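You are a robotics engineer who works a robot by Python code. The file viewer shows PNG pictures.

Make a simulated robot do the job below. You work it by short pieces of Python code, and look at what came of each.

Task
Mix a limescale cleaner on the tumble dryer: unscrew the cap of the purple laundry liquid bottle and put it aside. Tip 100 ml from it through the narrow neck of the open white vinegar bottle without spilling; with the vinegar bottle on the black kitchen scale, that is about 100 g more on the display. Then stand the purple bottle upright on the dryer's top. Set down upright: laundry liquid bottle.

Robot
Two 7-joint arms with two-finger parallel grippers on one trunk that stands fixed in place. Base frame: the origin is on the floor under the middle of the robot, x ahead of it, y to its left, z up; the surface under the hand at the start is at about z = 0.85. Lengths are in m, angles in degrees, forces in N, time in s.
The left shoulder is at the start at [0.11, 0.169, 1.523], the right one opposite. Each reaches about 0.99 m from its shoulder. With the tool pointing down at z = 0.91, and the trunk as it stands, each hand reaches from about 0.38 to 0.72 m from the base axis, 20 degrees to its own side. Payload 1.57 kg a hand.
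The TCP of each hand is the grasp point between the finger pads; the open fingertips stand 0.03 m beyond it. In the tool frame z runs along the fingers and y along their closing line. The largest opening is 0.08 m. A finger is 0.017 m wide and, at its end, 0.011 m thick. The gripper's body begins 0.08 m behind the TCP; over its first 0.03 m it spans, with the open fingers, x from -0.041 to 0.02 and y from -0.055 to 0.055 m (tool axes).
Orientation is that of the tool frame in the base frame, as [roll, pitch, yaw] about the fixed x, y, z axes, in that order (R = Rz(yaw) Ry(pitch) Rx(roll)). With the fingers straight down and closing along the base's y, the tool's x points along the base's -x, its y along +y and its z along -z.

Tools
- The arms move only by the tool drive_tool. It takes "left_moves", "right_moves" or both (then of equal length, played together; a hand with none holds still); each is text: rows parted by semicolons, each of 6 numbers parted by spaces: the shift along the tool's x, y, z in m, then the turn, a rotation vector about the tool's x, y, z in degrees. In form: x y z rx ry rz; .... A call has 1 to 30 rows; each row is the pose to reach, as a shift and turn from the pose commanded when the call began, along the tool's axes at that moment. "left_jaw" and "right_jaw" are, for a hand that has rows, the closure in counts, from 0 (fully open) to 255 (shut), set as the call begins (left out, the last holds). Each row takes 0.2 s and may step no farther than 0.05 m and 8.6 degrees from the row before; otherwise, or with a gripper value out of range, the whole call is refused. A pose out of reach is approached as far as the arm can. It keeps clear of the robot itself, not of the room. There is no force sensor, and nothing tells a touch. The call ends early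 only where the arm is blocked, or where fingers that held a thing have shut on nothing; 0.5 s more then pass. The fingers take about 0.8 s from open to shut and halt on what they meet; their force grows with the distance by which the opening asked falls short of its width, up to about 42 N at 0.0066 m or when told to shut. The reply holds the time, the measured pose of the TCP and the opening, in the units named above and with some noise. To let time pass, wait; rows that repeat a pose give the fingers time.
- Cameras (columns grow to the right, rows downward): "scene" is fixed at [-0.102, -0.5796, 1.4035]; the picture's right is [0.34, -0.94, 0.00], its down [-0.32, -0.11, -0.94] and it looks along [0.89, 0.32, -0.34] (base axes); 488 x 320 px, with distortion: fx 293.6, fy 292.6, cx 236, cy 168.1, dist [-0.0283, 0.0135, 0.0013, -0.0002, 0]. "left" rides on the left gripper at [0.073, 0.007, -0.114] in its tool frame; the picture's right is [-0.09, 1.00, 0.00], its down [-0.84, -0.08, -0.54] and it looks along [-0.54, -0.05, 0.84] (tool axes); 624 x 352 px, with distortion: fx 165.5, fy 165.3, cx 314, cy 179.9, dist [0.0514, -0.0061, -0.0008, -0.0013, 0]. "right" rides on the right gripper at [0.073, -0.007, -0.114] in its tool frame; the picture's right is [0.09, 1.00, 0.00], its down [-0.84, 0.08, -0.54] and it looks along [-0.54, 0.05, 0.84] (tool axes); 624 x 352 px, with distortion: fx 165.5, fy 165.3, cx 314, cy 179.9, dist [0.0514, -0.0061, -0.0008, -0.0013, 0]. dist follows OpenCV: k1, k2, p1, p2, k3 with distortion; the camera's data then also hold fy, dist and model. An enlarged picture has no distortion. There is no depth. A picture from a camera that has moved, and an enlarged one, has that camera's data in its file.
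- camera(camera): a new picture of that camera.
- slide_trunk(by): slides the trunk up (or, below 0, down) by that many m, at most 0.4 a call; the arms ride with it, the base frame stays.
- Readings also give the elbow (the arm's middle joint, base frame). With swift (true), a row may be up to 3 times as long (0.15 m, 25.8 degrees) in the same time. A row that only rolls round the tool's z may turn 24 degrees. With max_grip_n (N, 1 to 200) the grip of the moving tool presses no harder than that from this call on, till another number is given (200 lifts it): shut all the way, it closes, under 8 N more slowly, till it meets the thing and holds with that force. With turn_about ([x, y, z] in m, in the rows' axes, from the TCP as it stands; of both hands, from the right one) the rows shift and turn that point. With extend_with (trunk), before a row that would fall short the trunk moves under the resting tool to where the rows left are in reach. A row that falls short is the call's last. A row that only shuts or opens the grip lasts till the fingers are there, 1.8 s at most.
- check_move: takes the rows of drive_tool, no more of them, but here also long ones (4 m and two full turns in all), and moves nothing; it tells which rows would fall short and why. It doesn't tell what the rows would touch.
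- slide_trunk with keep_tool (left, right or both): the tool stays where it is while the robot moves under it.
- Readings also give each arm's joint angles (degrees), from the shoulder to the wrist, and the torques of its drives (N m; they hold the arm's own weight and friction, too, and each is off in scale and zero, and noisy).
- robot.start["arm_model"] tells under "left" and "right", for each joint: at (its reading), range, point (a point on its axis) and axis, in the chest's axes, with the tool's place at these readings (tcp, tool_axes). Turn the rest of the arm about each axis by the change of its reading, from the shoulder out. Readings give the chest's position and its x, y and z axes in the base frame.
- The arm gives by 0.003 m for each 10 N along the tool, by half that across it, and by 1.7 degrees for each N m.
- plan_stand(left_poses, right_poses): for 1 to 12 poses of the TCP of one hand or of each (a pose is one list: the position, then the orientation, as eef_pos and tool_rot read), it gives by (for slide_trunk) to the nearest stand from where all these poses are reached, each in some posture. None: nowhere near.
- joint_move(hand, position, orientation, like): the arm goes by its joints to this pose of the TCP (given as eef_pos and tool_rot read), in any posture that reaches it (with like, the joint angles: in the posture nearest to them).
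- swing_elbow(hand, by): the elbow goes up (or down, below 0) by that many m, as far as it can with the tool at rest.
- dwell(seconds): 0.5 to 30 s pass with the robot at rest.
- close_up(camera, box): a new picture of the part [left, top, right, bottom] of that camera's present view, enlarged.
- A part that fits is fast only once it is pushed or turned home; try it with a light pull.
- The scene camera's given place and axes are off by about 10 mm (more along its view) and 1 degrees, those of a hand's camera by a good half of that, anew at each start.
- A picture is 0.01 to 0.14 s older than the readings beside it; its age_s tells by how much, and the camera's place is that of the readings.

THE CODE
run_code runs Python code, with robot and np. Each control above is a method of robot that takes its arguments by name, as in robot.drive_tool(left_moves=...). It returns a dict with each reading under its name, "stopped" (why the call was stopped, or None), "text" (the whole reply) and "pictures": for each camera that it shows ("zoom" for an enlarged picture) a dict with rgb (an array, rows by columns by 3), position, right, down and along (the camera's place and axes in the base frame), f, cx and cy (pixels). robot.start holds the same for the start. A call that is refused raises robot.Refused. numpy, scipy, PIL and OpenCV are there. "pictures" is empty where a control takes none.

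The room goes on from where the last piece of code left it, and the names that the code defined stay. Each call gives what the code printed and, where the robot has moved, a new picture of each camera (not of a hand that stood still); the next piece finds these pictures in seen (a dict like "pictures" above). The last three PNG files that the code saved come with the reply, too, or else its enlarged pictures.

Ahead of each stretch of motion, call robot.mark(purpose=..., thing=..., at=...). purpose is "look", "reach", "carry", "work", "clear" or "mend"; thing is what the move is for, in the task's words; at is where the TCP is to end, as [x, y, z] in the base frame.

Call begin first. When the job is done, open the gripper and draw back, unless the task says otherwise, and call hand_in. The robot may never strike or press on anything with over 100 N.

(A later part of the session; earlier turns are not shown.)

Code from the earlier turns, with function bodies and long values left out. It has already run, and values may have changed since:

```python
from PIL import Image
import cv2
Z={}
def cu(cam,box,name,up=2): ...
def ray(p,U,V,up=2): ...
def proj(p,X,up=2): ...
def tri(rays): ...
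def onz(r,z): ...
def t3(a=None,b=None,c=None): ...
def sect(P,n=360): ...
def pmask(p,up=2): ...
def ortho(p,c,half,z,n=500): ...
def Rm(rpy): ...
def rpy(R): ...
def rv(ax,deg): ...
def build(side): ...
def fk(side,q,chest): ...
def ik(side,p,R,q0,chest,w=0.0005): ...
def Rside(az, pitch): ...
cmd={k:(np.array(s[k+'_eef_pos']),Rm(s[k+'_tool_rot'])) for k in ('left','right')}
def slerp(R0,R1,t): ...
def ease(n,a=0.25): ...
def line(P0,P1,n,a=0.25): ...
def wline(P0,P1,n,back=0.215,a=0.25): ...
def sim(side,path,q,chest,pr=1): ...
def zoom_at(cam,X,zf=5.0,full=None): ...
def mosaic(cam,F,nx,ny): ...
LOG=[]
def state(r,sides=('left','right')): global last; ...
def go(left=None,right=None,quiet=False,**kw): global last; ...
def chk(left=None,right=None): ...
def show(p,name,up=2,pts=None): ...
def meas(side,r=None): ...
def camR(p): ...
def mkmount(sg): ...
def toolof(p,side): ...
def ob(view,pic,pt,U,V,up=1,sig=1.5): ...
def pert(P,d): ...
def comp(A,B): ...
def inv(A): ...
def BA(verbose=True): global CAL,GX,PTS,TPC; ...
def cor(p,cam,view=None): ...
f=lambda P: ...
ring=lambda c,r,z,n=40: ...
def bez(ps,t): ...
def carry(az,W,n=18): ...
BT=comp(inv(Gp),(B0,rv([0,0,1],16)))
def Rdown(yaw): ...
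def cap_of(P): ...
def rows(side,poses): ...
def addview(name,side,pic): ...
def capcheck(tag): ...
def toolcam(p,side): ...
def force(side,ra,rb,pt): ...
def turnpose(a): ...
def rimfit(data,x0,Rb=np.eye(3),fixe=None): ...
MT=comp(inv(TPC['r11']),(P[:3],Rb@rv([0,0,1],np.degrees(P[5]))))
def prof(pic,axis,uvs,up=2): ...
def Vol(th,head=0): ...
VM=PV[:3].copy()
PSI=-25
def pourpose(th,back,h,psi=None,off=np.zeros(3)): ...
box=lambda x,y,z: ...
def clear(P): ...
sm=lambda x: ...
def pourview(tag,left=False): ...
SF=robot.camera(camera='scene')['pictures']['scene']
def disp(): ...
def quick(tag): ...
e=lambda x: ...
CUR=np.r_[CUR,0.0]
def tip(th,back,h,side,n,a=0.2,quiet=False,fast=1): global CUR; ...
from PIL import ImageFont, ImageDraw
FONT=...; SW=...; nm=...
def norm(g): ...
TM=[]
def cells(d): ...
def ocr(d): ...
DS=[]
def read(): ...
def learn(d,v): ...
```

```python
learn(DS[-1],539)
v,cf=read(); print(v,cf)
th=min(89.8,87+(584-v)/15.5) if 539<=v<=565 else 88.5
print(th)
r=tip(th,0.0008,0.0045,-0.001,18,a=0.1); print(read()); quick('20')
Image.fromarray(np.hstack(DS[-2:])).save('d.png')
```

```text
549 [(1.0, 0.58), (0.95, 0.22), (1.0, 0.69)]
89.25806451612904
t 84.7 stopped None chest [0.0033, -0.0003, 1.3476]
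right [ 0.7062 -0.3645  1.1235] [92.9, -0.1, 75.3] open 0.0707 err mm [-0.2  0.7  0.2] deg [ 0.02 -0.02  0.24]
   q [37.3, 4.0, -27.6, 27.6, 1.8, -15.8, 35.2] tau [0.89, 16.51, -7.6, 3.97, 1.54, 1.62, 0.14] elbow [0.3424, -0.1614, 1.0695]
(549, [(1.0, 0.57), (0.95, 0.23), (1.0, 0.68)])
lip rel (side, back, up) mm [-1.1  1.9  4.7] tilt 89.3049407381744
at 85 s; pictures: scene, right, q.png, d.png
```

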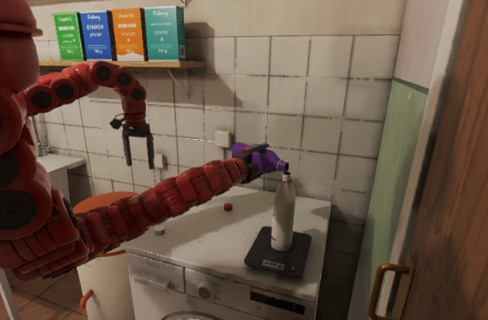

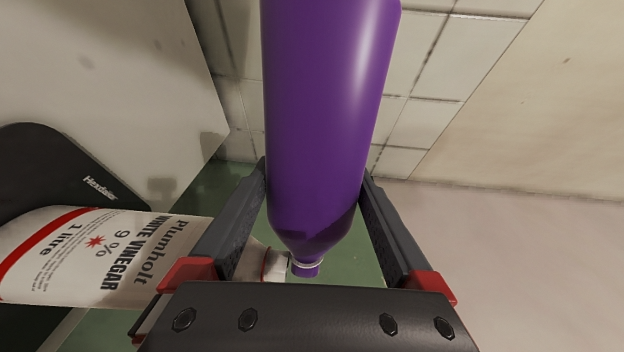

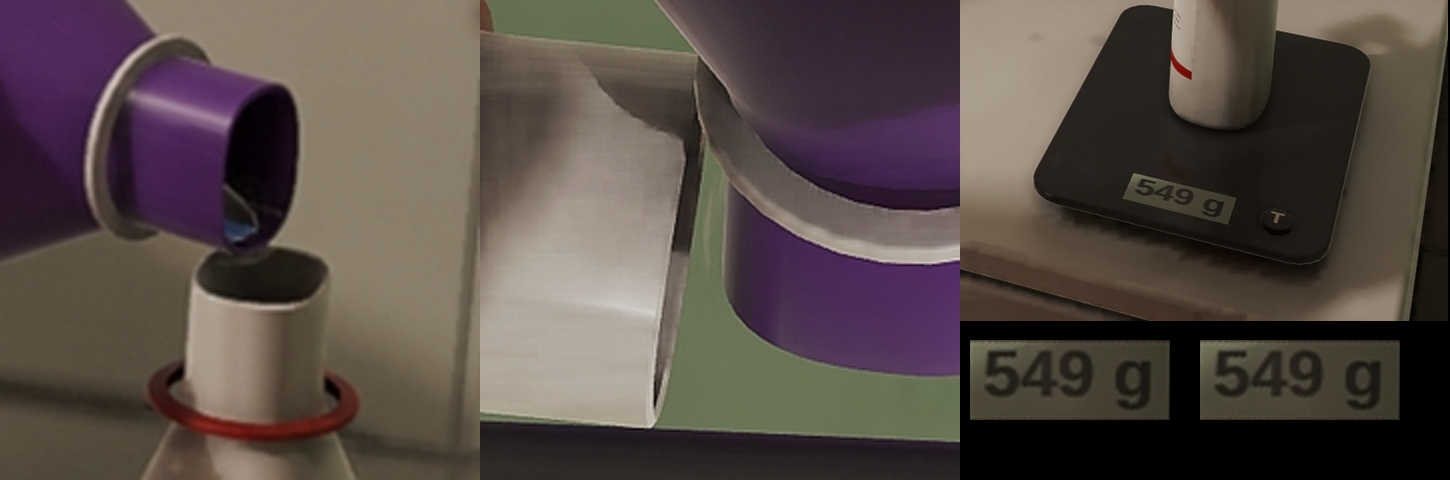

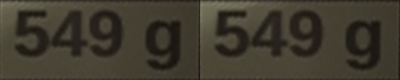

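```python
learn(DS[-1],549)
hist=[]; n0=len(DS); done=False
v,cf=read(); print('first',v,cf)
r=tip(90.2,0.0008,0.0045,-0.001,4,quiet=True) if v<590 else robot.dwell(seconds=0.5)
for it in range(26):
    last=r; v,cf=read(); t=r['clock']; hist.append((t,v))
    old=[h for h in hist if t-h[0]>=0.9]
    rate=(v-old[-1][1])/(t-old[-1][0]) if old else None
    print(t,v,rate,CUR[0],cf)
    if min(c[0] for c in cf)<0.7 or not 545<=v<=620: print('unsure'); break
    if v+(rate or 0)*0.9>=599:
        r=tip(80,0.001,0.0058,-0.001,4,a=0.1,quiet=True); done=True; break
    if rate is not None and rate<1.6 and CUR[0]<91.5: r=tip(CUR[0]+0.3,0.0008,0.0045,-0.001,1,quiet=True)
    else: r=robot.dwell(seconds=0.5)
print(done,read()); state(last,['right']); quick('21')
L_=DS[n0:]; L_=L_+[L_[0]*0]*(-len(L_)%7)
Image.fromarray(np.vstack([np.hstack(L_[i:i+7]) for i in range(0,len(L_),7)])).save('d.png')
```

```text
first 549 [(1.0, 0.57), (1.0, 0.22), (1.0, 0.68)]
85.9 549 None 90.2 [(1.0, 0.57), (1.0, 0.22), (1.0, 0.68)]
86.4 549 None 90.2 [(1.0, 0.57), (1.0, 0.22), (1.0, 0.68)]
86.9 549 0.0 90.2 [(1.0, 0.57), (1.0, 0.22), (1.0, 0.68)]
87.2 549 0.0 90.5 [(1.0, 0.57), (0.99, 0.2), (1.0, 0.67)]
87.8 549 0.0 90.8 [(1.0, 0.57), (1.0, 0.23), (1.0, 0.68)]
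88.0 549 0.0 91.1 [(1.0, 0.57), (1.0, 0.23), (1.0, 0.69)]
88.5 549 0.0 91.39999999999999 [(1.0, 0.57), (1.0, 0.22), (1.0, 0.68)]
88.9 549 0.0 91.69999999999999 [(1.0, 0.57), (1.0, 0.22), (1.0, 0.68)]
89.4 549 0.0 91.69999999999999 [(1.0, 0.57), (1.0, 0.22), (1.0, 0.67)]
89.9 549 0.0 91.69999999999999 [(1.0, 0.58), (1.0, 0.22), (1.0, 0.68)]
90.4 549 0.0 91.69999999999999 [(1.0, 0.57), (1.0, 0.23), (1.0, 0.68)]
90.9 549 0.0 91.69999999999999 [(1.0, 0.57), (0.99, 0.21), (1.0, 0.68)]
91.4 549 0.0 91.69999999999999 [(1.0, 0.58), (1.0, 0.23), (1.0, 0.68)]
91.9 549 0.0 91.69999999999999 [(1.0, 0.58), (1.0, 0.22), (1.0, 0.68)]
92.4 549 0.0 91.69999999999999 [(1.0, 0.57), (1.0, 0.22), (1.0, 0.68)]
92.9 549 0.0 91.69999999999999 [(1.0, 0.57), (0.99, 0.21), (1.0, 0.68)]
93.5 549 0.0 91.69999999999999 [(1.0, 0.58), (0.99, 0.21), (1.0, 0.68)]
94.0 549 0.0 91.69999999999999 [(1.0, 0.58), (1.0, 0.23), (1.0, 0.69)]
94.5 549 0.0 91.69999999999999 [(1.0, 0.57), (1.0, 0.22), (1.0, 0.68)]
95.0 549 0.0 91.69999999999999 [(1.0, 0.57), (0.99, 0.22), (1.0, 0.68)]
95.5 549 0.0 91.69999999999999 [(1.0, 0.57), (1.0, 0.23), (1.0, 0.68)]
96.0 549 0.0 91.69999999999999 [(1.0, 0.57), (1.0, 0.22), (1.0, 0.68)]
96.5 549 0.0 91.69999999999999 [(1.0, 0.58), (1.0, 0.23), (1.0, 0.68)]
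97.0 549 0.0 91.69999999999999 [(1.0, 0.57), (1.0, 0.22), (1.0, 0.68)]
97.5 549 0.0 91.69999999999999 [(1.0, 0.58), (0.99, 0.21), (1.0, 0.68)]
98.0 549 0.0 91.69999999999999 [(1.0, 0.57), (1.0, 0.22), (1.0, 0.68)]
False (549, [(1.0, 0.57), (1.0, 0.22), (1.0, 0.68)])
t 98.0 stopped None chest [0.0033, -0.0003, 1.3476]
right [ 0.706  -0.3648  1.1281] [92.5, -2.6, 75.2] open 0.0707 err mm [-0.1  1.   0.9] deg [ 0.11 -0.02  0.13]
   q [38.2, 4.0, -28.6, 27.5, 1.7, -15.8, 36.1] tau [0.1, 16.0, -7.93, 3.27, 1.6, 1.6, 0.19] elbow [0.347, -0.1605, 1.0736]
lip rel (side, back, up) mm [-1.3  1.6  5.2] tilt 91.86805819876673
at 99 s; pictures: scene, right, q.png, d.png
```

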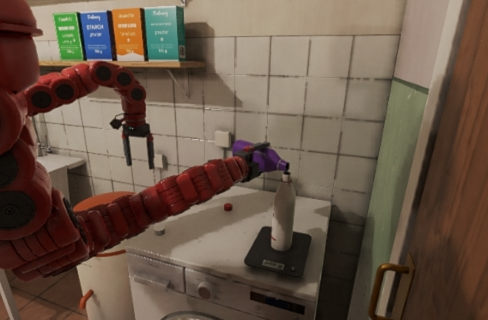

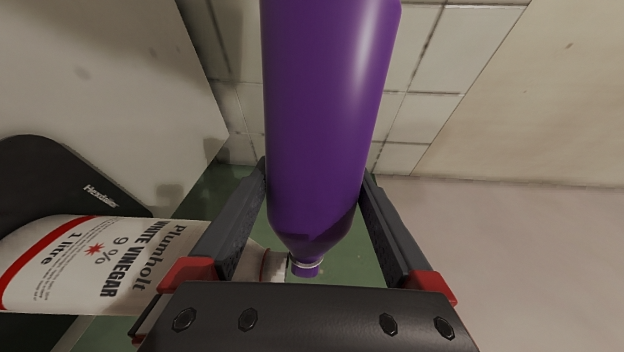

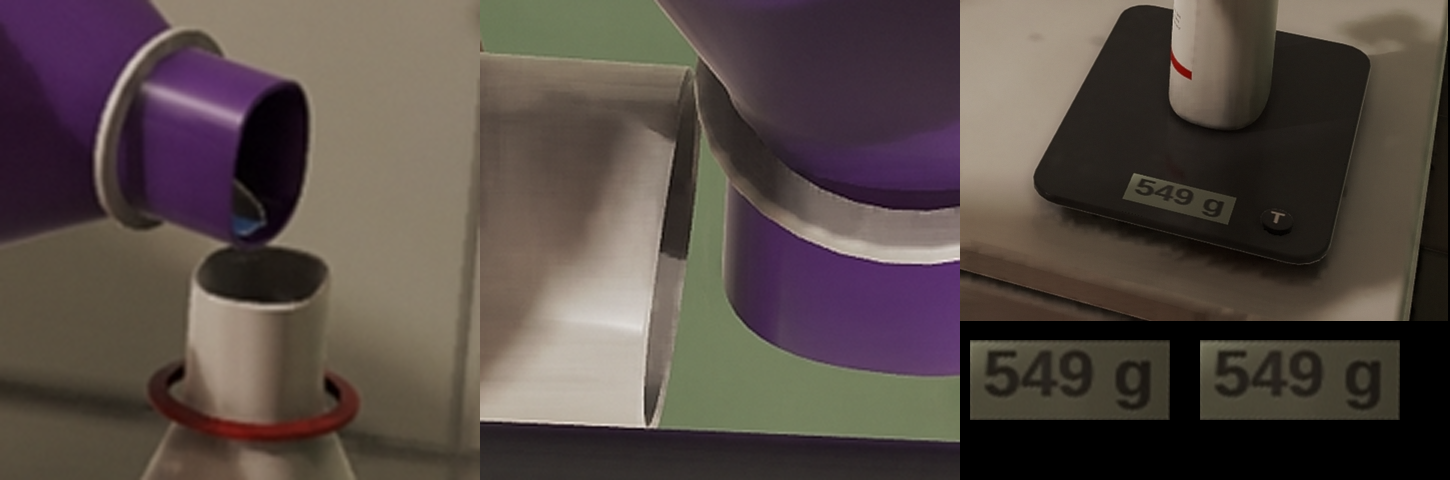

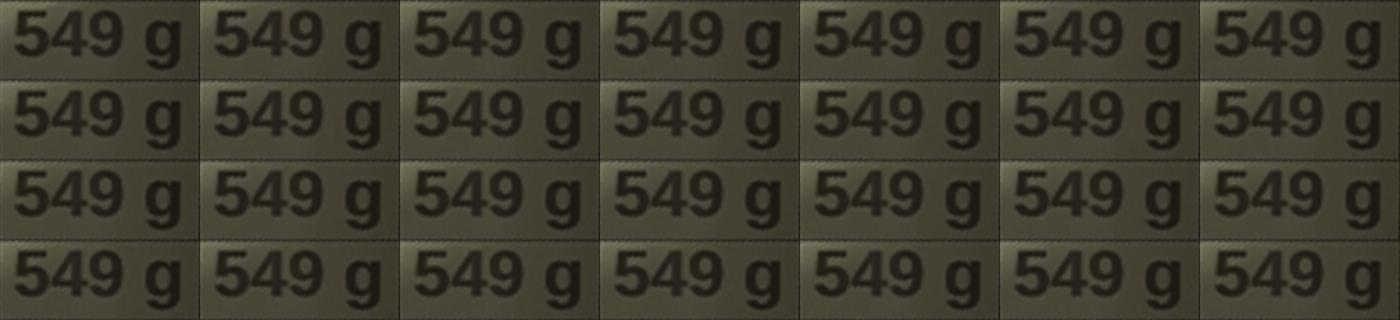

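```python
e=lambda x:cv2.resize(np.clip(x.astype(float)*2.2,0,255).astype(np.uint8),None,fx=6,fy=6,interpolation=cv2.INTER_CUBIC)
Image.fromarray(np.hstack([e(Z[k]['rgb'][90:180,228:288]) for k in ('s17','s18','s19','s20','s21')])).save('a.png')
p=zoom_at('scene',VM+[0,0,-0.13],2.6,SF); show(p,'b',2)
p=robot.close_up(camera='right',box=[0,120,330,330])['pictures']['zoom']; show(p,'c',2)
```

```text
at 99 s; pictures: a.png, b.png, c.png
```

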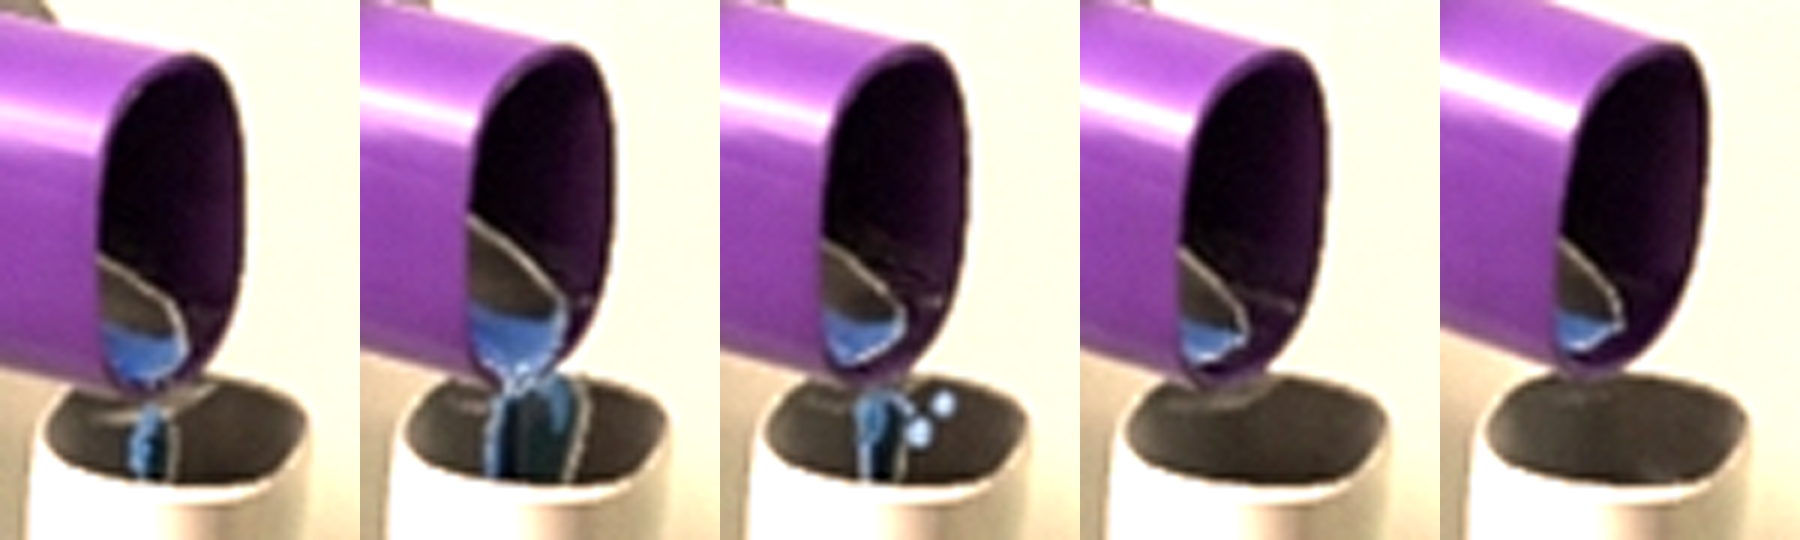

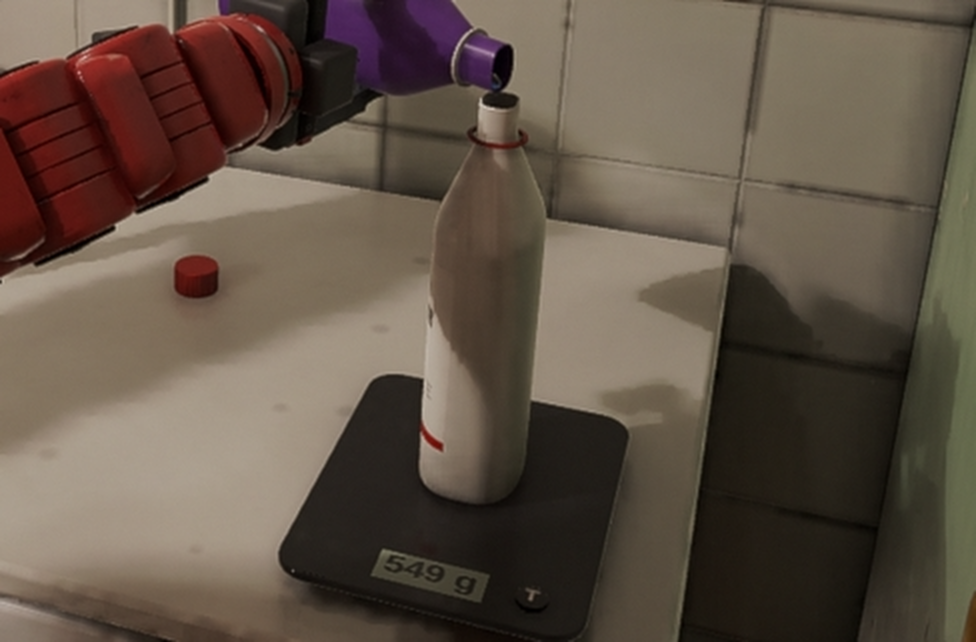

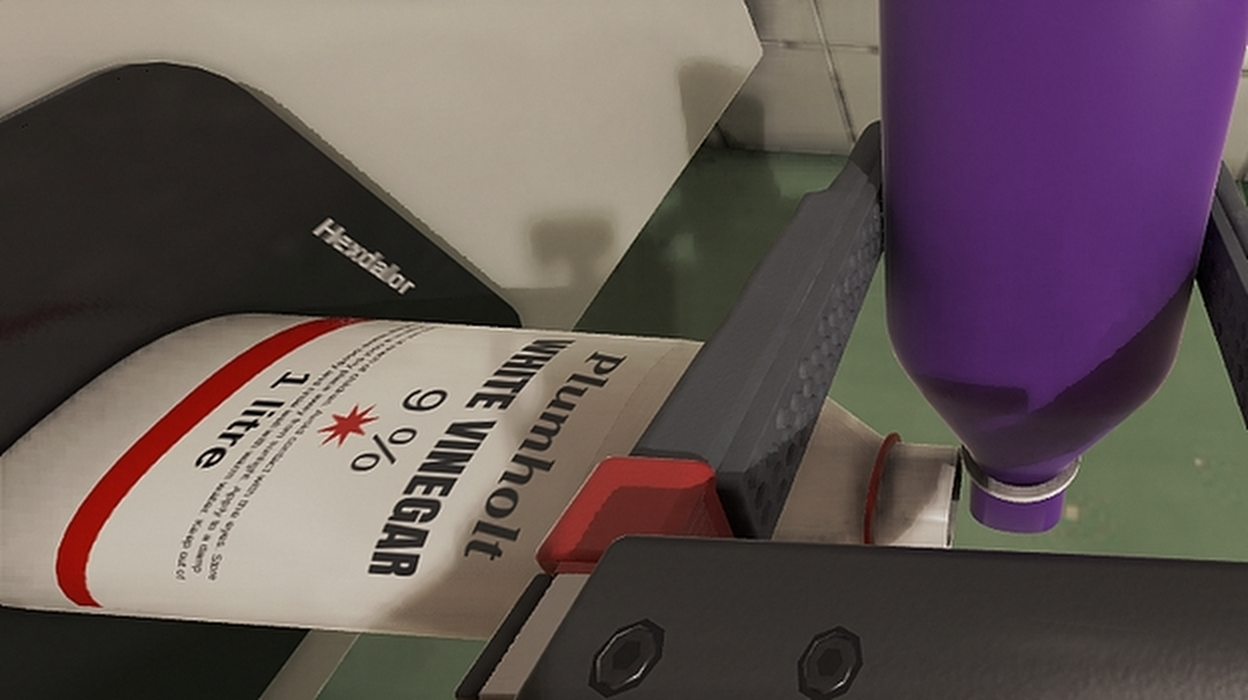

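```python
def bluepx(a):
    x=a['rgb'][150:290,300:345].astype(int); return int(((x[...,2]-x[...,0])>15).sum())
print([(k,bluepx(Z[k])) for k in ('r16','r16b','r17','r18','r19','r20','r21')])
def stream(): return bluepx(robot.close_up(camera='right',box=[232,232,336,290])['pictures']['zoom'])
def finish_loop(r,thmax=91.3):
    global last
    hist=[]; dry=0
    for it in range(30):
        last=r; v,cf=read(); t=r['clock']; hist.append((t,v)); b=stream()
        old=[h for h in hist if t-h[0]>=0.9]
        rate=(v-old[-1][1])/(t-old[-1][0]) if old else None
        print(t,v,rate,b,round(CUR[0],2),min(c[0] for c in cf))
        if min(c[0] for c in cf)<0.65 or not 545<=v<=640: print('unsure'); return False
        if v+(rate or 0)*1.0>=599:
            tip(78,0.001,0.0062,-0.001,4,a=0.1,quiet=True); return True
        dry=dry+1 if (b<15 and rate is not None and rate<0.5) else 0
        if dry>=2: return False
        if rate is not None and rate<3 and v<595 and CUR[0]<thmax: r=tip(CUR[0]+0.3,*CUR[1:],1,quiet=True)
        else: r=robot.dwell(seconds=0.5)
    return False
def sheet(n0):
    L_=DS[n0:]; L_=L_+[L_[0]*0]*(-len(L_)%7)
    Image.fromarray(np.vstack([np.hstack(L_[i:i+7]) for i in range(0,len(L_),7)])).save('d.png')
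n0=len(DS)
robot.mark(purpose='mend',thing='purple laundry liquid bottle',at=[float(v) for v in pourpose(88.2,0.001,0.004)[0]])
r=tip(88.2,0.001,0.004,-0.001,2,a=0.01,quiet=True); flow=False
for i in range(3):
    b=stream(); v,_=read(); print(r['clock'],b,v)
    if b>15 or v>549: flow=True; break
    if i<2: r=last=robot.dwell(seconds=0.5)
if flow:
    robot.mark(purpose='work',thing='purple laundry liquid bottle',at=[float(v) for v in pourpose(90,0.001,0.004)[0]])
    r=tip(90.0,0.001,0.004,-0.001,12,a=0.1,quiet=True); print('done',finish_loop(r))
print(read()); state(last,['right']); quick('22'); sheet(n0)
```

```text
[('r16', 0), ('r16b', 0), ('r17', 227), ('r18', 1070), ('r19', 317), ('r20', 0), ('r21', 0)]
99.4 0 549
99.9 0 549
100.4 0 549
(549, [(1.0, 0.57), (1.0, 0.23), (1.0, 0.69)])
t 100.4 stopped None chest [0.0033, -0.0003, 1.3476]
right [ 0.7059 -0.3655  1.1225] [92.9, 0.8, 75.2] open 0.0707 err mm [-0.7 -0.7  1.5] deg [ 0.11 -0.24  0.14]
   q [37.4, 4.1, -27.2, 27.5, 2.2, -15.6, 34.9] tau [0.1, 15.87, -7.64, 3.52, 1.53, 1.72, 0.17] elbow [0.3436, -0.1605, 1.0705]
lip rel (side, back, up) mm [-0.8  0.8  4.2] tilt 88.51086623018521
at 100 s; pictures: scene, right, q.png, d.png
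```

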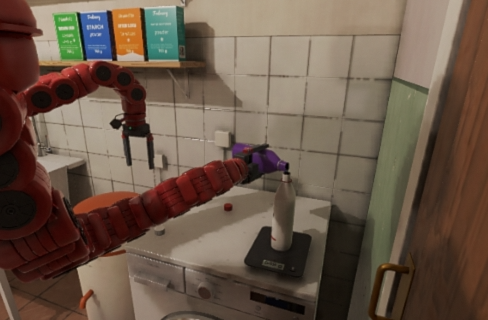

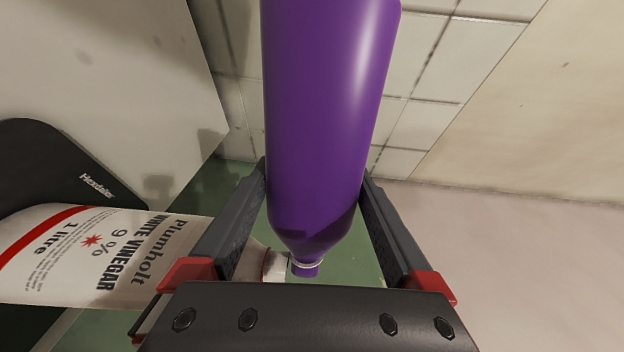

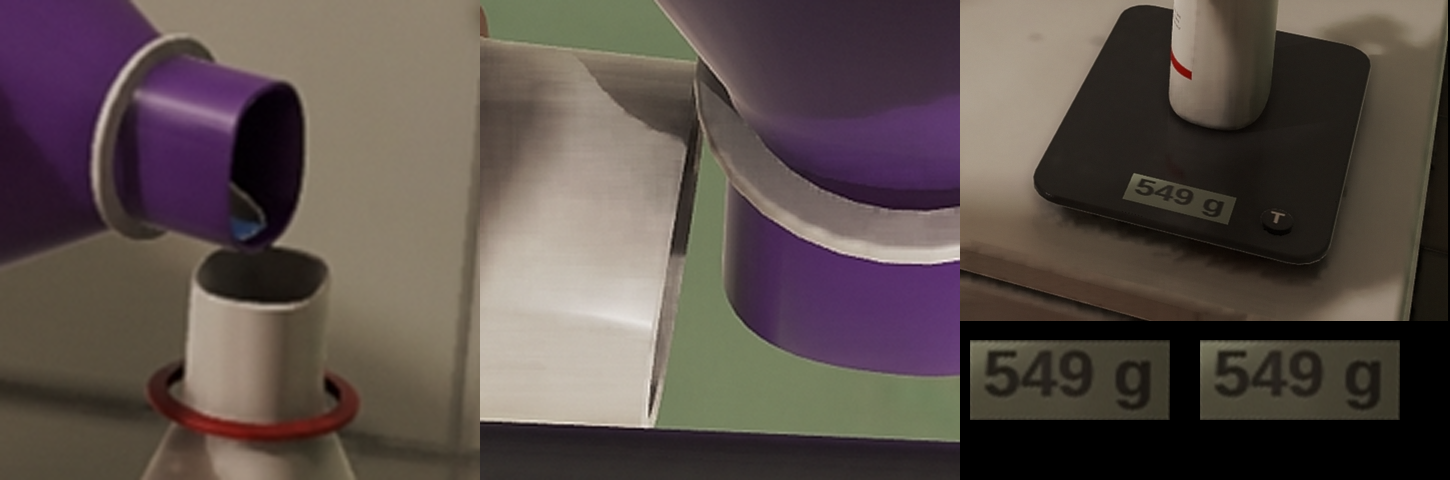

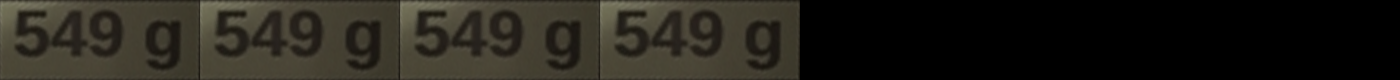

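```python
print([clear(pourpose(88-16*t,0.001+0.001*t,0.004+0.004*min(1,1.3*t)))[0] for t in np.linspace(0,1,6)])
robot.mark(purpose='mend',thing='purple laundry liquid bottle',at=[float(v) for v in pourpose(72,0.002,0.008)[0]])
r=tip(72,0.002,0.008,-0.001,7,a=0.3,fast=1.3); quick('23')
```

```text
[np.float64(0.0035), np.float64(0.004), np.float64(0.0044), np.float64(0.0049), np.float64(0.0051), np.float64(0.0045)]
t 102.0 stopped None chest [0.0033, -0.0004, 1.3476]
right [ 0.7054 -0.3649  1.0982] [96.0, 16.6, 75.7] open 0.0707 err mm [-1.3 -0.4 -0.3] deg [ 0.29 -0.1   0.18]
   q [33.4, 4.3, -22.0, 27.6, -0.1, -15.3, 30.6] tau [-0.5, 16.42, -6.53, 4.01, 1.31, 1.97, 0.17] elbow [0.3376, -0.1709, 1.0466]
lip rel (side, back, up) mm [-1.5  2.2  7.3] tilt 72.29903463197734
at 102 s; pictures: scene, right, q.png
```

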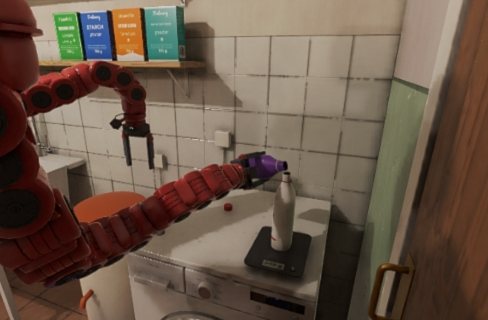

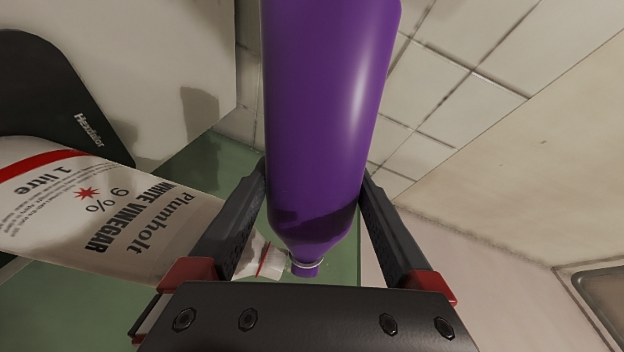

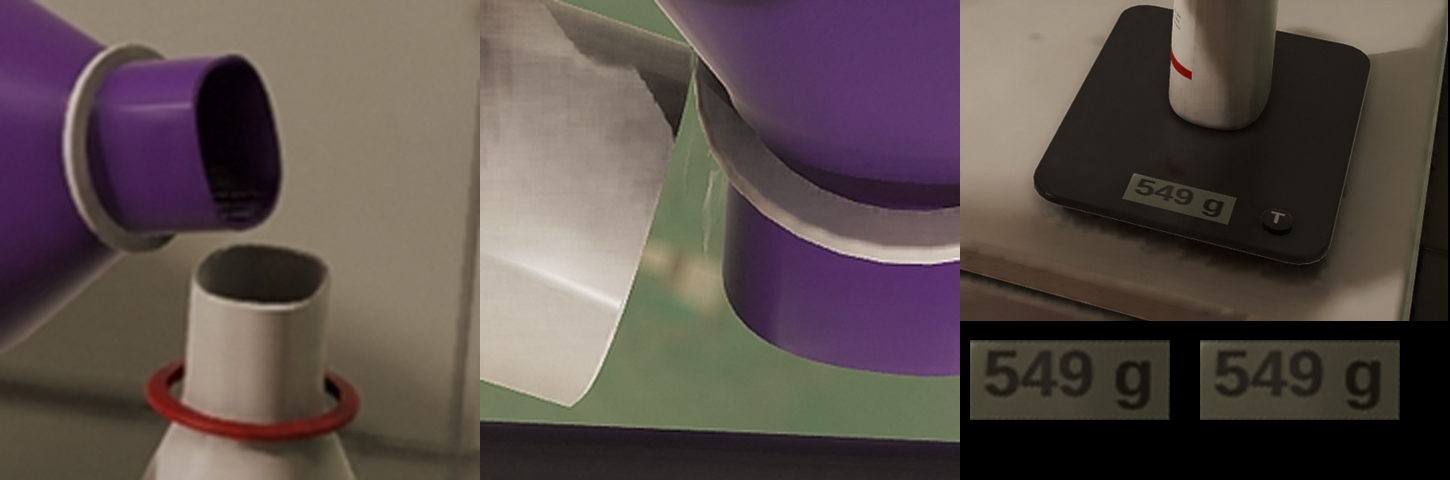

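```python
ths=[72.6,73.9,75.6,77.4,79.1,80.7,82.2,83.5,84.6,85.6,86.4,87.1,87.7,88.15,88.5,88.75,88.95,89.12,89.28,89.43,89.57,89.7,89.82,89.92,90.0]
path=[pourpose(t,np.interp(t,[72,87,90],[0.002,0.001,0.0012]),np.interp(t,[72,80,87,90],[0.008,0.0062,0.0044,0.004]),off=rv([0,0,1],PSI)@np.array([-0.001,0,0])) for t in ths]
robot.mark(purpose='work',thing='purple laundry liquid bottle',at=[float(v) for v in path[-1][0]])
n0=len(DS)
r=go(right=path,quiet=True); CUR=np.array([90,0.0012,0.004,-0.001])
Z['s24']=zoom_at('scene',VM+[0,0.005,0.005],6,SF)
print('done',finish_loop(r))
print(read()); state(last,['right']); show(Z['s24'],'a',2); quick('25'); sheet(n0)
```

```text
107.1 561 None 852 90.0 0.86
107.7 565 None 622 90.0 0.86
108.2 569 7.2727272727272165 769 90.0 0.85
108.7 573 8.0 901 90.0 0.97
109.2 576 7.0 613 90.0 0.85
109.8 578 4.545454545454569 656 90.0 0.91
110.3 581 4.545454545454569 417 90.0 0.94
110.9 582 3.6363636363636083 0 90.0 0.85
111.4 583 1.8181818181818041 0 90.0 0.93
111.8 583 1.3333333333333333 0 90.3 0.93
112.2 583 0.7692307692307709 0 90.6 0.93
112.6 583 0.0 0 90.9 0.92
113.1 583 0.0 0 91.2 0.92
done False
(583, [(1.0, 0.58), (0.94, 0.74), (0.98, 0.68)])
t 113.1 stopped None chest [0.0033, -0.0003, 1.3476]
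right [ 0.7064 -0.3638  1.1281] [92.7, -2.0, 75.3] open 0.0707 err mm [0.  1.5 2.2] deg [0.04 0.12 0.23]
   q [37.9, 4.0, -28.6, 27.6, 1.2, -15.9, 35.9] tau [-0.35, 15.23, -7.9, 3.22, 1.42, 1.55, 0.22] elbow [0.3462, -0.1583, 1.0778]
lip rel (side, back, up) mm [-1.   2.1  5.3] tilt 91.18290901460132
at 113 s; pictures: scene, right, a.png, q.png, d.png
```

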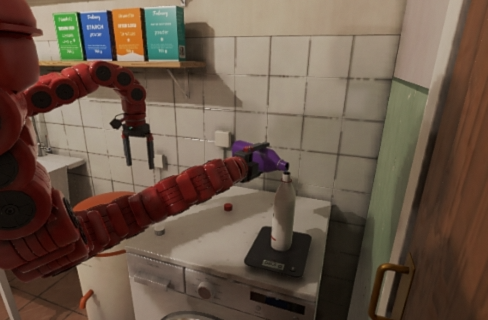

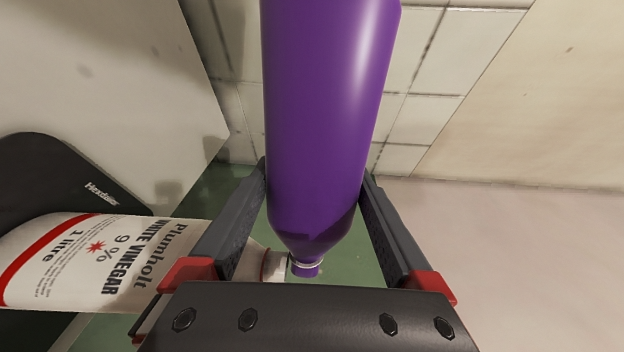

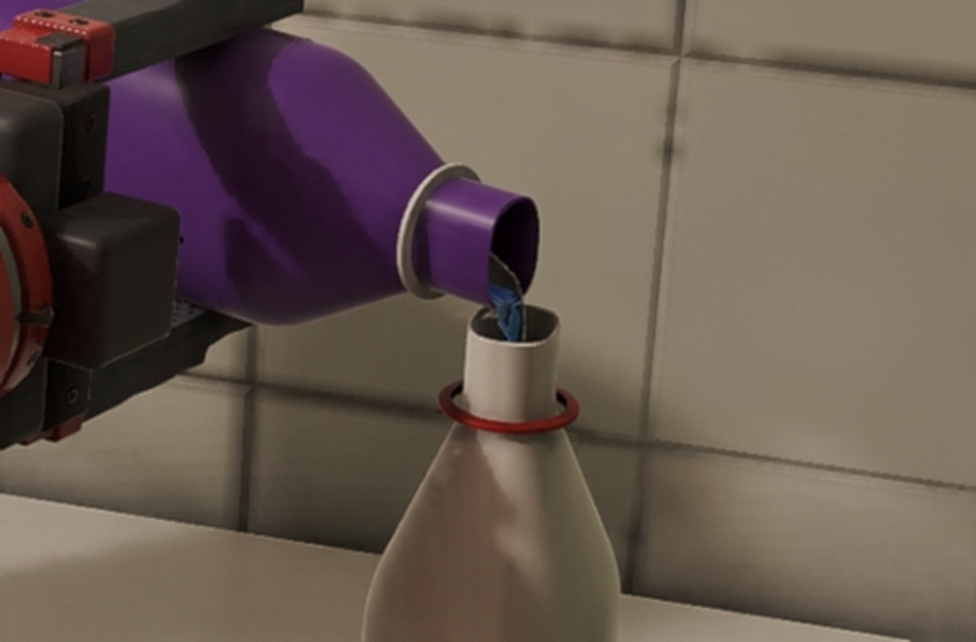

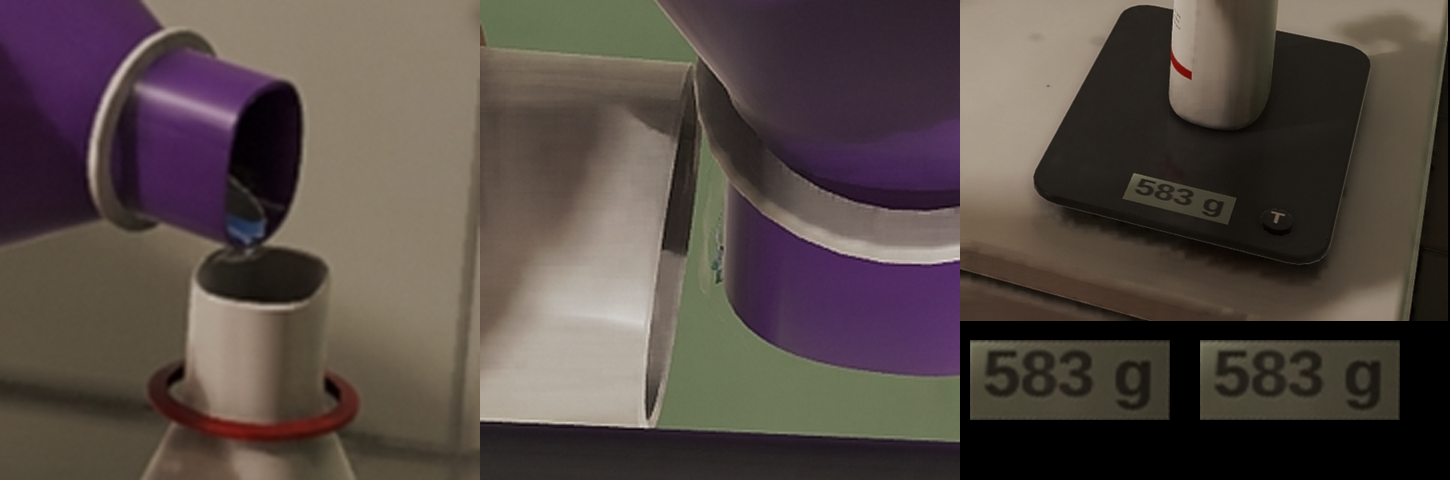

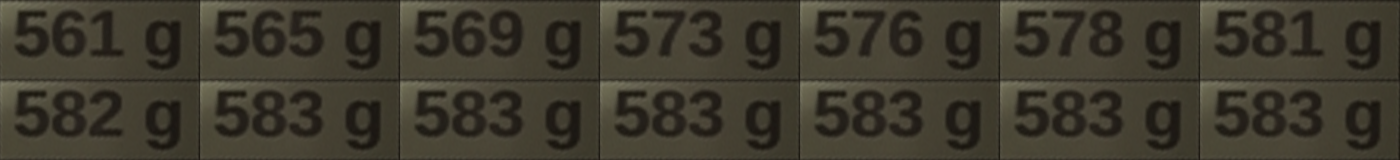

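```python
for d,v in zip(DS[n0:],(561,565,569,573,576,578,581,582,583)): learn(d,v)
print(read(),stream()); quick('26')
```

```text
(583, [(1.0, 0.71), (1.0, 0.74), (0.99, 0.74)]) 0
lip rel (side, back, up) mm [-1.   2.1  5.3] tilt 91.18290901460132
at 113 s; pictures: q.png
```

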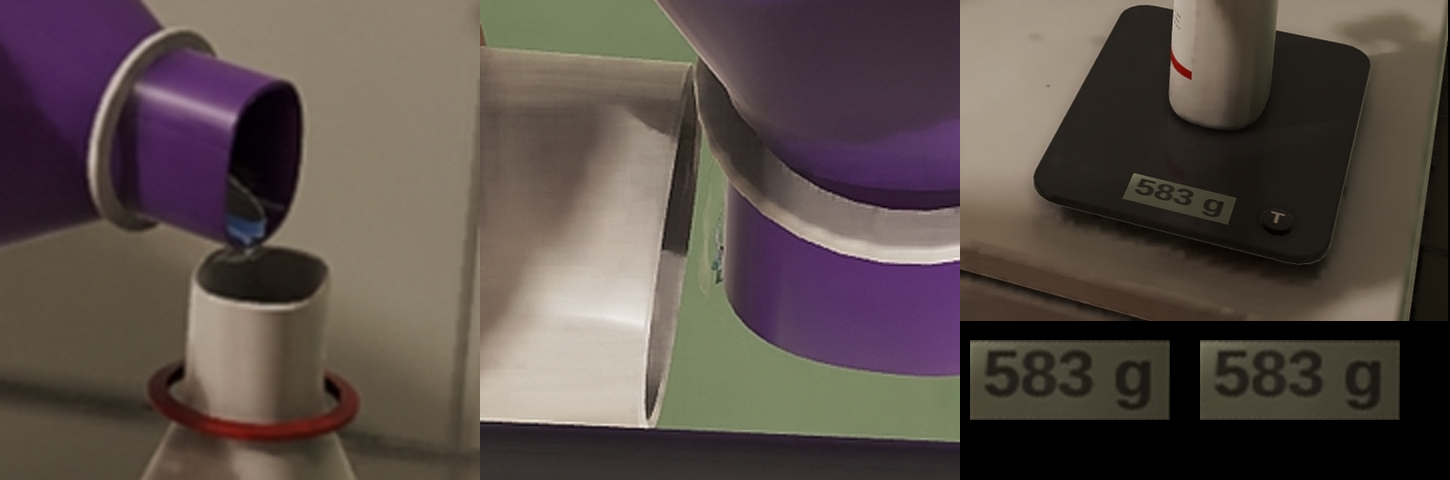

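```python
def finish_loop(r,ndry=4,thmax=92.6):
    global last
    hist=[]; dry=0
    for it in range(24):
        last=r; v,cf=read(); t=r['clock']; hist.append((t,v)); b=stream()
        old=[h for h in hist if t-h[0]>=0.9]
        rate=(v-old[-1][1])/(t-old[-1][0]) if old else 0
        est=max(rate,b/120) if b>15 else 0
        print(t,v,round(rate,1),b,round(CUR[0],2),min(c[0] for c in cf))
        if min(c[0] for c in cf)<0.65 or not 545<=v<=640: print('unsure'); return False
        if v+est*1.0>=598:
            tip(74,0.0015,0.0075,-0.001,5,a=0.15,fast=1.2,quiet=True); return True
        dry=dry+1 if b<15 else 0
        if dry>=ndry: return False
        if 15<b<450 and 585<v<593 and CUR[0]<thmax: r=tip(CUR[0]+0.3,*CUR[1:],1,quiet=True)
        else: r=robot.dwell(seconds=0.5)
    return False
n0=len(DS)
r=tip(91.8,0.0005,0.003,-0.001,3,quiet=True)
print('done',finish_loop(r))
print(read()); state(last,['right']); quick('27'); sheet(n0)
```

```text
113.8 583 0 342 91.8 1.0
114.4 586 0 461 91.8 1.0
114.9 591 7.3 411 91.8 0.97
done True
(597, [(1.0, 0.71), (0.97, 0.67), (0.99, 0.51)])
t 116.3 stopped None chest [0.0033, -0.0004, 1.3476]
right [ 0.7061 -0.3637  1.1013] [95.6, 14.5, 75.7] open 0.0707 err mm [-0.6  0.8  0. ] deg [ 0.41 -0.15  0.29]
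   q [34.0, 4.3, -22.7, 27.6, 0.3, -15.3, 31.0] tau [-0.42, 15.58, -6.26, 3.91, 1.15, 1.86, 0.18] elbow [0.3352, -0.1686, 1.0531]
lip rel (side, back, up) mm [-0.8  1.9  7.1] tilt 74.41502316626038
at 116 s; pictures: scene, right, q.png, d.png
```

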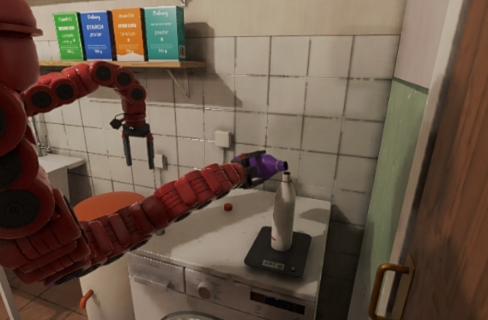

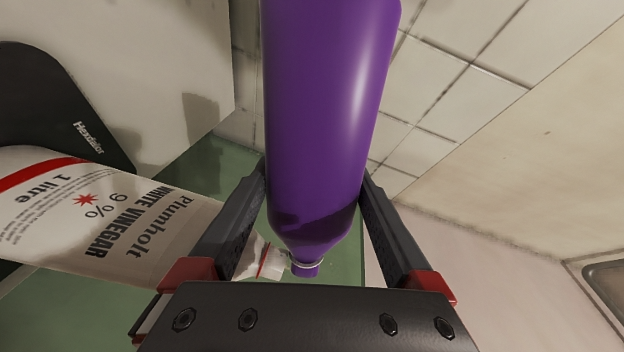

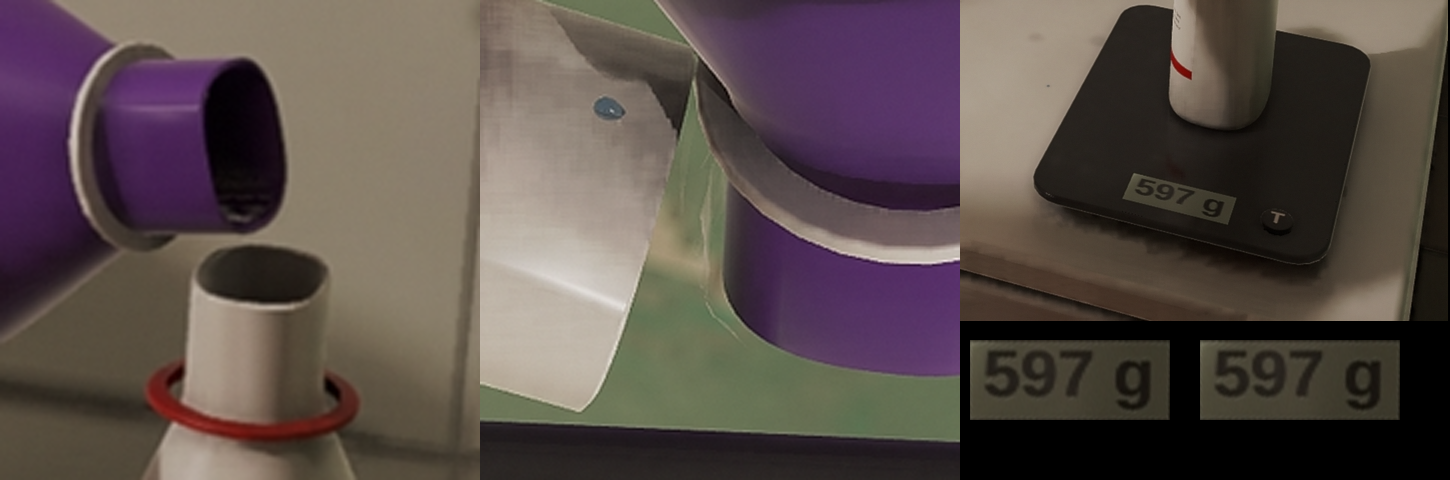

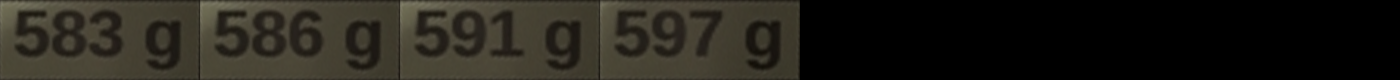

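```python
print(read())
Q=rv([0,1,0],0.6); BT2=(Q@BT[0],Q@MT[1]); print(comp(BT2,(np.array([0,0,0.1978]),np.eye(3)))[0],MT[0])
END=comp((np.array([0.735,-0.255,0.8500]),rv([0,0,1],-8)),inv(BT2)); print(END[0])
P0=cmd['right']; n=22; path=[]
for i,t in enumerate(ease(n,0.35)):
    u=(i+1)/n
    path.append((bez([P0[0],P0[0]+[0.012,0.05,0.0],[END[0][0],END[0][1],1.04],END[0]],t),slerp(P0[1],END[1],sm(u/0.8))))
for a in path[::2]: print(np.round(a[0],3),[float(x) for x in clear(a)])
k=chk(right=path); print(k)
q,pp=sim('right',path,last['right_joint angles'],np.array(last['chest position']),30); print(pp[-1][8:])
if 'every' in k and min(clear(a)[0] for a in path)>0.003:
    robot.mark(purpose='carry',thing='purple laundry liquid bottle',at=[float(v) for v in END[0]])
    r=go(right=path)
    Bn=comp(meas('right'),BT2); print(Bn[0],Bn[1][:,2])
    p=zoom_at('left',Bn[0]+[0,0,0.03],4); show(cor(p,'left'),'a',pts=np.c_[sect([*Bn[0][:2],0.024,0.032,np.radians(-8),2.8],40),np.full(40,0.85)])
    p=zoom_at('scene',Bn[0]+[0,0,0.03],5); show(cor(p,'scene'),'b',pts=np.c_[sect([*Bn[0][:2],0.024,0.032,np.radians(-8),2.8],40),np.full(40,0.85)])
    print(read())
```

```text
(597, [(1.0, 0.71), (0.97, 0.67), (0.99, 0.52)])
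[-0.0922  0.0002 -0.0134] [-0.0923  0.0006 -0.0132]
[ 0.7331 -0.2543  0.9546]
[ 0.707 -0.364  1.101] [0.0055, 0.042, 1.039]
[ 0.708 -0.358  1.101] [0.0144, 0.0442, 1.032]
[ 0.711 -0.347  1.099] [0.0311, 0.0497, 1.018]
[ 0.715 -0.33   1.093] [0.0548, 0.0594, 0.999]
[ 0.72  -0.31   1.079] [0.0834, 0.0725, 0.975]
[ 0.724 -0.291  1.06 ] [0.1001, 0.0861, 0.951]
[ 0.728 -0.274  1.036] [0.1147, 0.0998, 0.926]
[ 0.731 -0.262  1.008] [0.1276, 0.1114, 0.901]
[ 0.733 -0.257  0.983] [0.1352, 0.1174, 0.878]
[ 0.733 -0.255  0.965] [0.1373, 0.119, 0.86]
[ 0.733 -0.254  0.956] [0.1376, 0.1193, 0.851]
every row is in reach
1 [ 0.707 -0.364  1.101] [ 34.   4. -22.  27.   0. -15.  31.] 0.0 0.0 elbow [ 0.338 -0.171  1.052] low [ 0.288 -0.144  1.045]
22 [ 0.733 -0.254  0.955] [14.  5. -7. 21. -8. -6. -6.] 0.0 0.0 elbow [ 0.304 -0.167  0.978] low [ 0.304 -0.167  0.978]
[[ 0.2483 -0.1591  0.9907]
 [ 0.3039 -0.1666  0.9779]
 [ 0.3595 -0.1792  0.9852]
 [ 0.4124 -0.191   0.9921]
 [ 0.4686 -0.203   0.9939]
 [ 0.5248 -0.2144  0.99  ]
 [ 0.5829 -0.2256  0.9801]]
t 122.0 stopped None chest [0.0032, -0.0001, 1.3476]
right [ 0.7335 -0.2543  0.9559] [176.5, 80.4, 165.9] open 0.0707 err mm [0.4 0.  1.3] deg [0.29 0.04 0.24]
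   q [8.4, 4.3, -2.4, 21.7, -12.6, -6.4, 8.3] tau [0.39, 16.43, -0.69, 6.57, -0.08, 2.35, 0.09] elbow [0.3031, -0.1795, 0.9752]
[ 0.7354 -0.2544  0.8513] [ 0.0007 -0.005   1.    ]
(597, [(1.0, 0.71), (0.98, 0.67), (1.0, 0.49)])
at 122 s; pictures: scene, right, a.png, b.png
```

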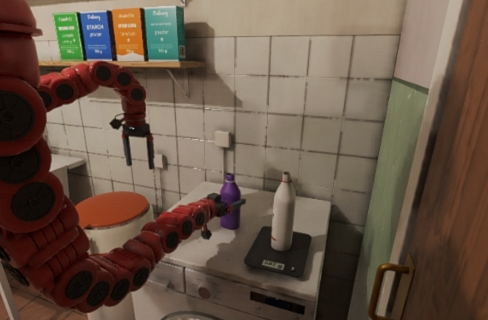

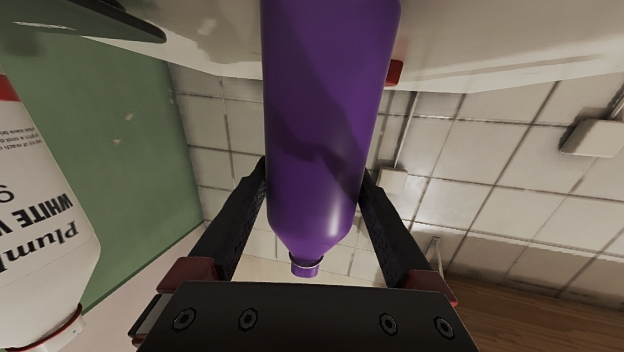

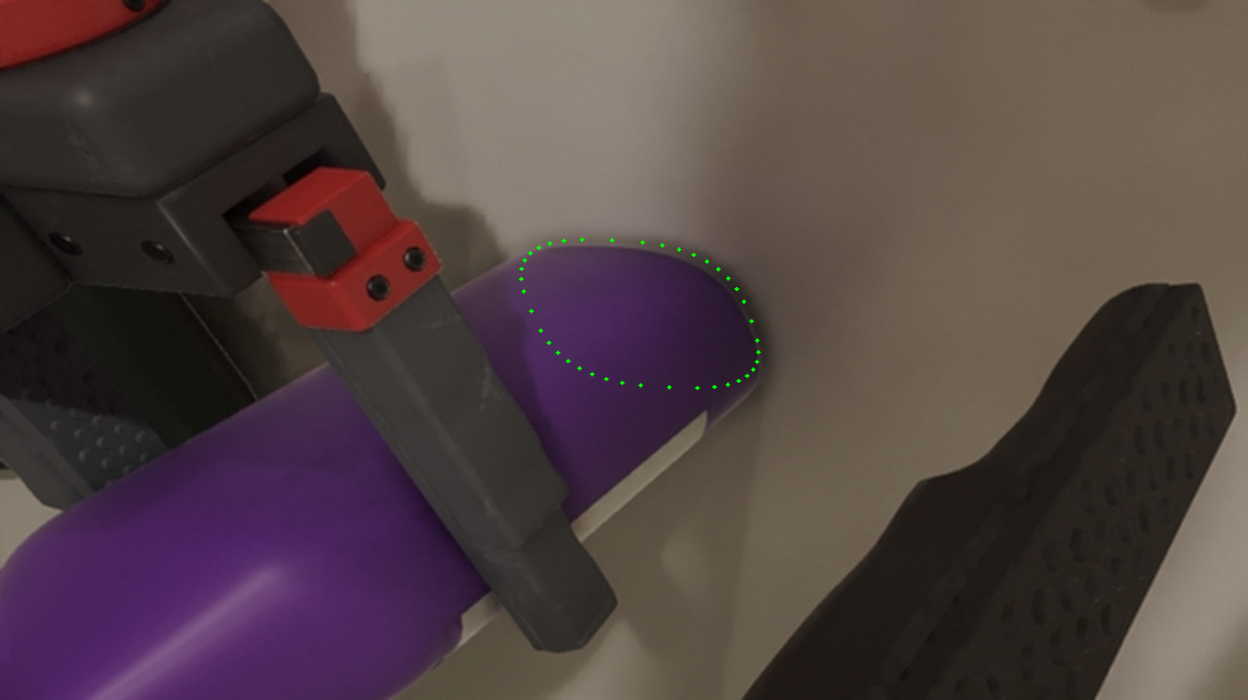

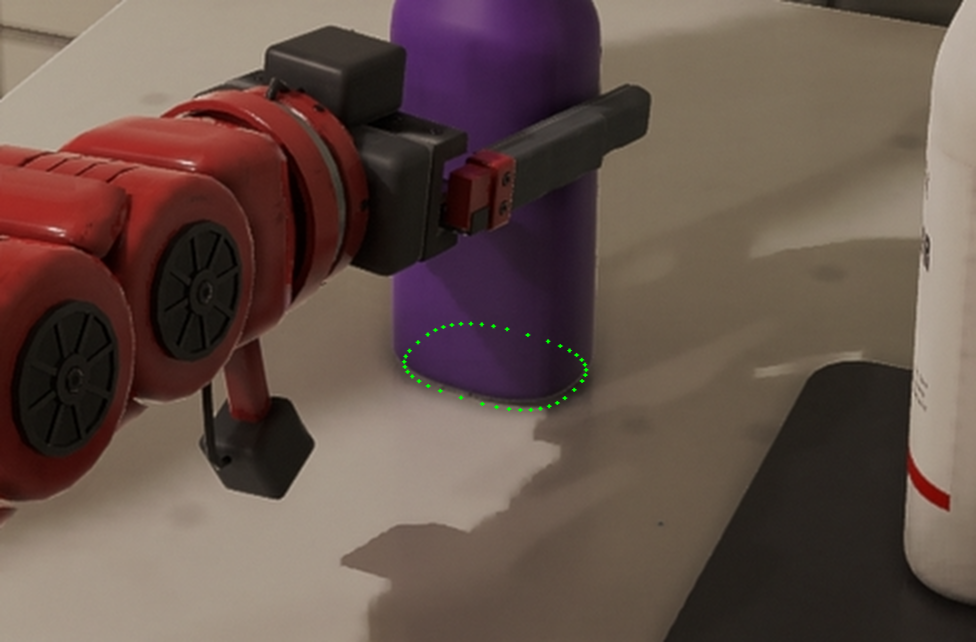

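```python
before=LOG[-1]; P0=cmd['right']
r=go(right=line(P0,(P0[0]+[0,0,-0.002],P0[1]),2))
F=force('right',before,LOG[-1],Bn[0]); print(F)
P0=cmd['right']; A=P0[0]-0.085*P0[1][:,2]; E_=P0[0]-0.125*P0[1][:,2]+[0,0,0.03]
path=[(bez([P0[0],A,E_],t),P0[1]) for t in ease(11,0.35)]
k=chk(right=path); print(k)
q,pp=sim('right',path,last['right_joint angles'],np.array(last['chest position']),30)
if F[2]>0.8:
    robot.mark(purpose='clear',thing='purple laundry liquid bottle',at=[float(v) for v in E_])
    r=go(right=[cmd['right']],right_jaw=0)
```

```text
t 122.7 stopped None chest [0.0029, -0.0, 1.3476]
right [ 0.7338 -0.2534  0.9559] [176.8, 80.5, 166.1] open 0.0707 err mm [0.7 0.9 3.3] deg [ 0.21 -0.05  0.14]
   q [8.5, 4.3, -2.6, 21.6, -12.8, -6.3, 8.3] tau [0.65, 12.68, -1.15, 3.68, -0.21, 1.17, 0.07] elbow [0.3031, -0.1795, 0.9752]
[ 1.6007 -0.2184  0.8137]
every row is in reach
1 [ 0.73  -0.254  0.953] [  9.   4.  -3.  21. -14.  -6.   8.] 0.0 0.0 elbow [ 0.299 -0.179  0.974] low [ 0.299 -0.179  0.974]
11 [ 0.612 -0.231  1.003] [  4.  -3.  -3.  32. -12. -12.   5.] 0.0 0.0 elbow [ 0.193 -0.16   0.971] low [ 0.193 -0.16   0.971]
t 123.2 stopped None chest [0.0029, -0.0001, 1.3476]
right [ 0.7343 -0.2535  0.9536] [176.9, 80.5, 166.1] open 0.08 err mm [1.2 0.8 1. ] deg [ 0.2  -0.04  0.04]
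   q [8.6, 4.3, -2.6, 21.5, -12.8, -6.2, 8.3] tau [0.12, 11.63, -0.83, 2.53, -0.13, 0.96, 0.08] elbow [0.3031, -0.1795, 0.9752]
at 123 s; pictures: scene, right
```

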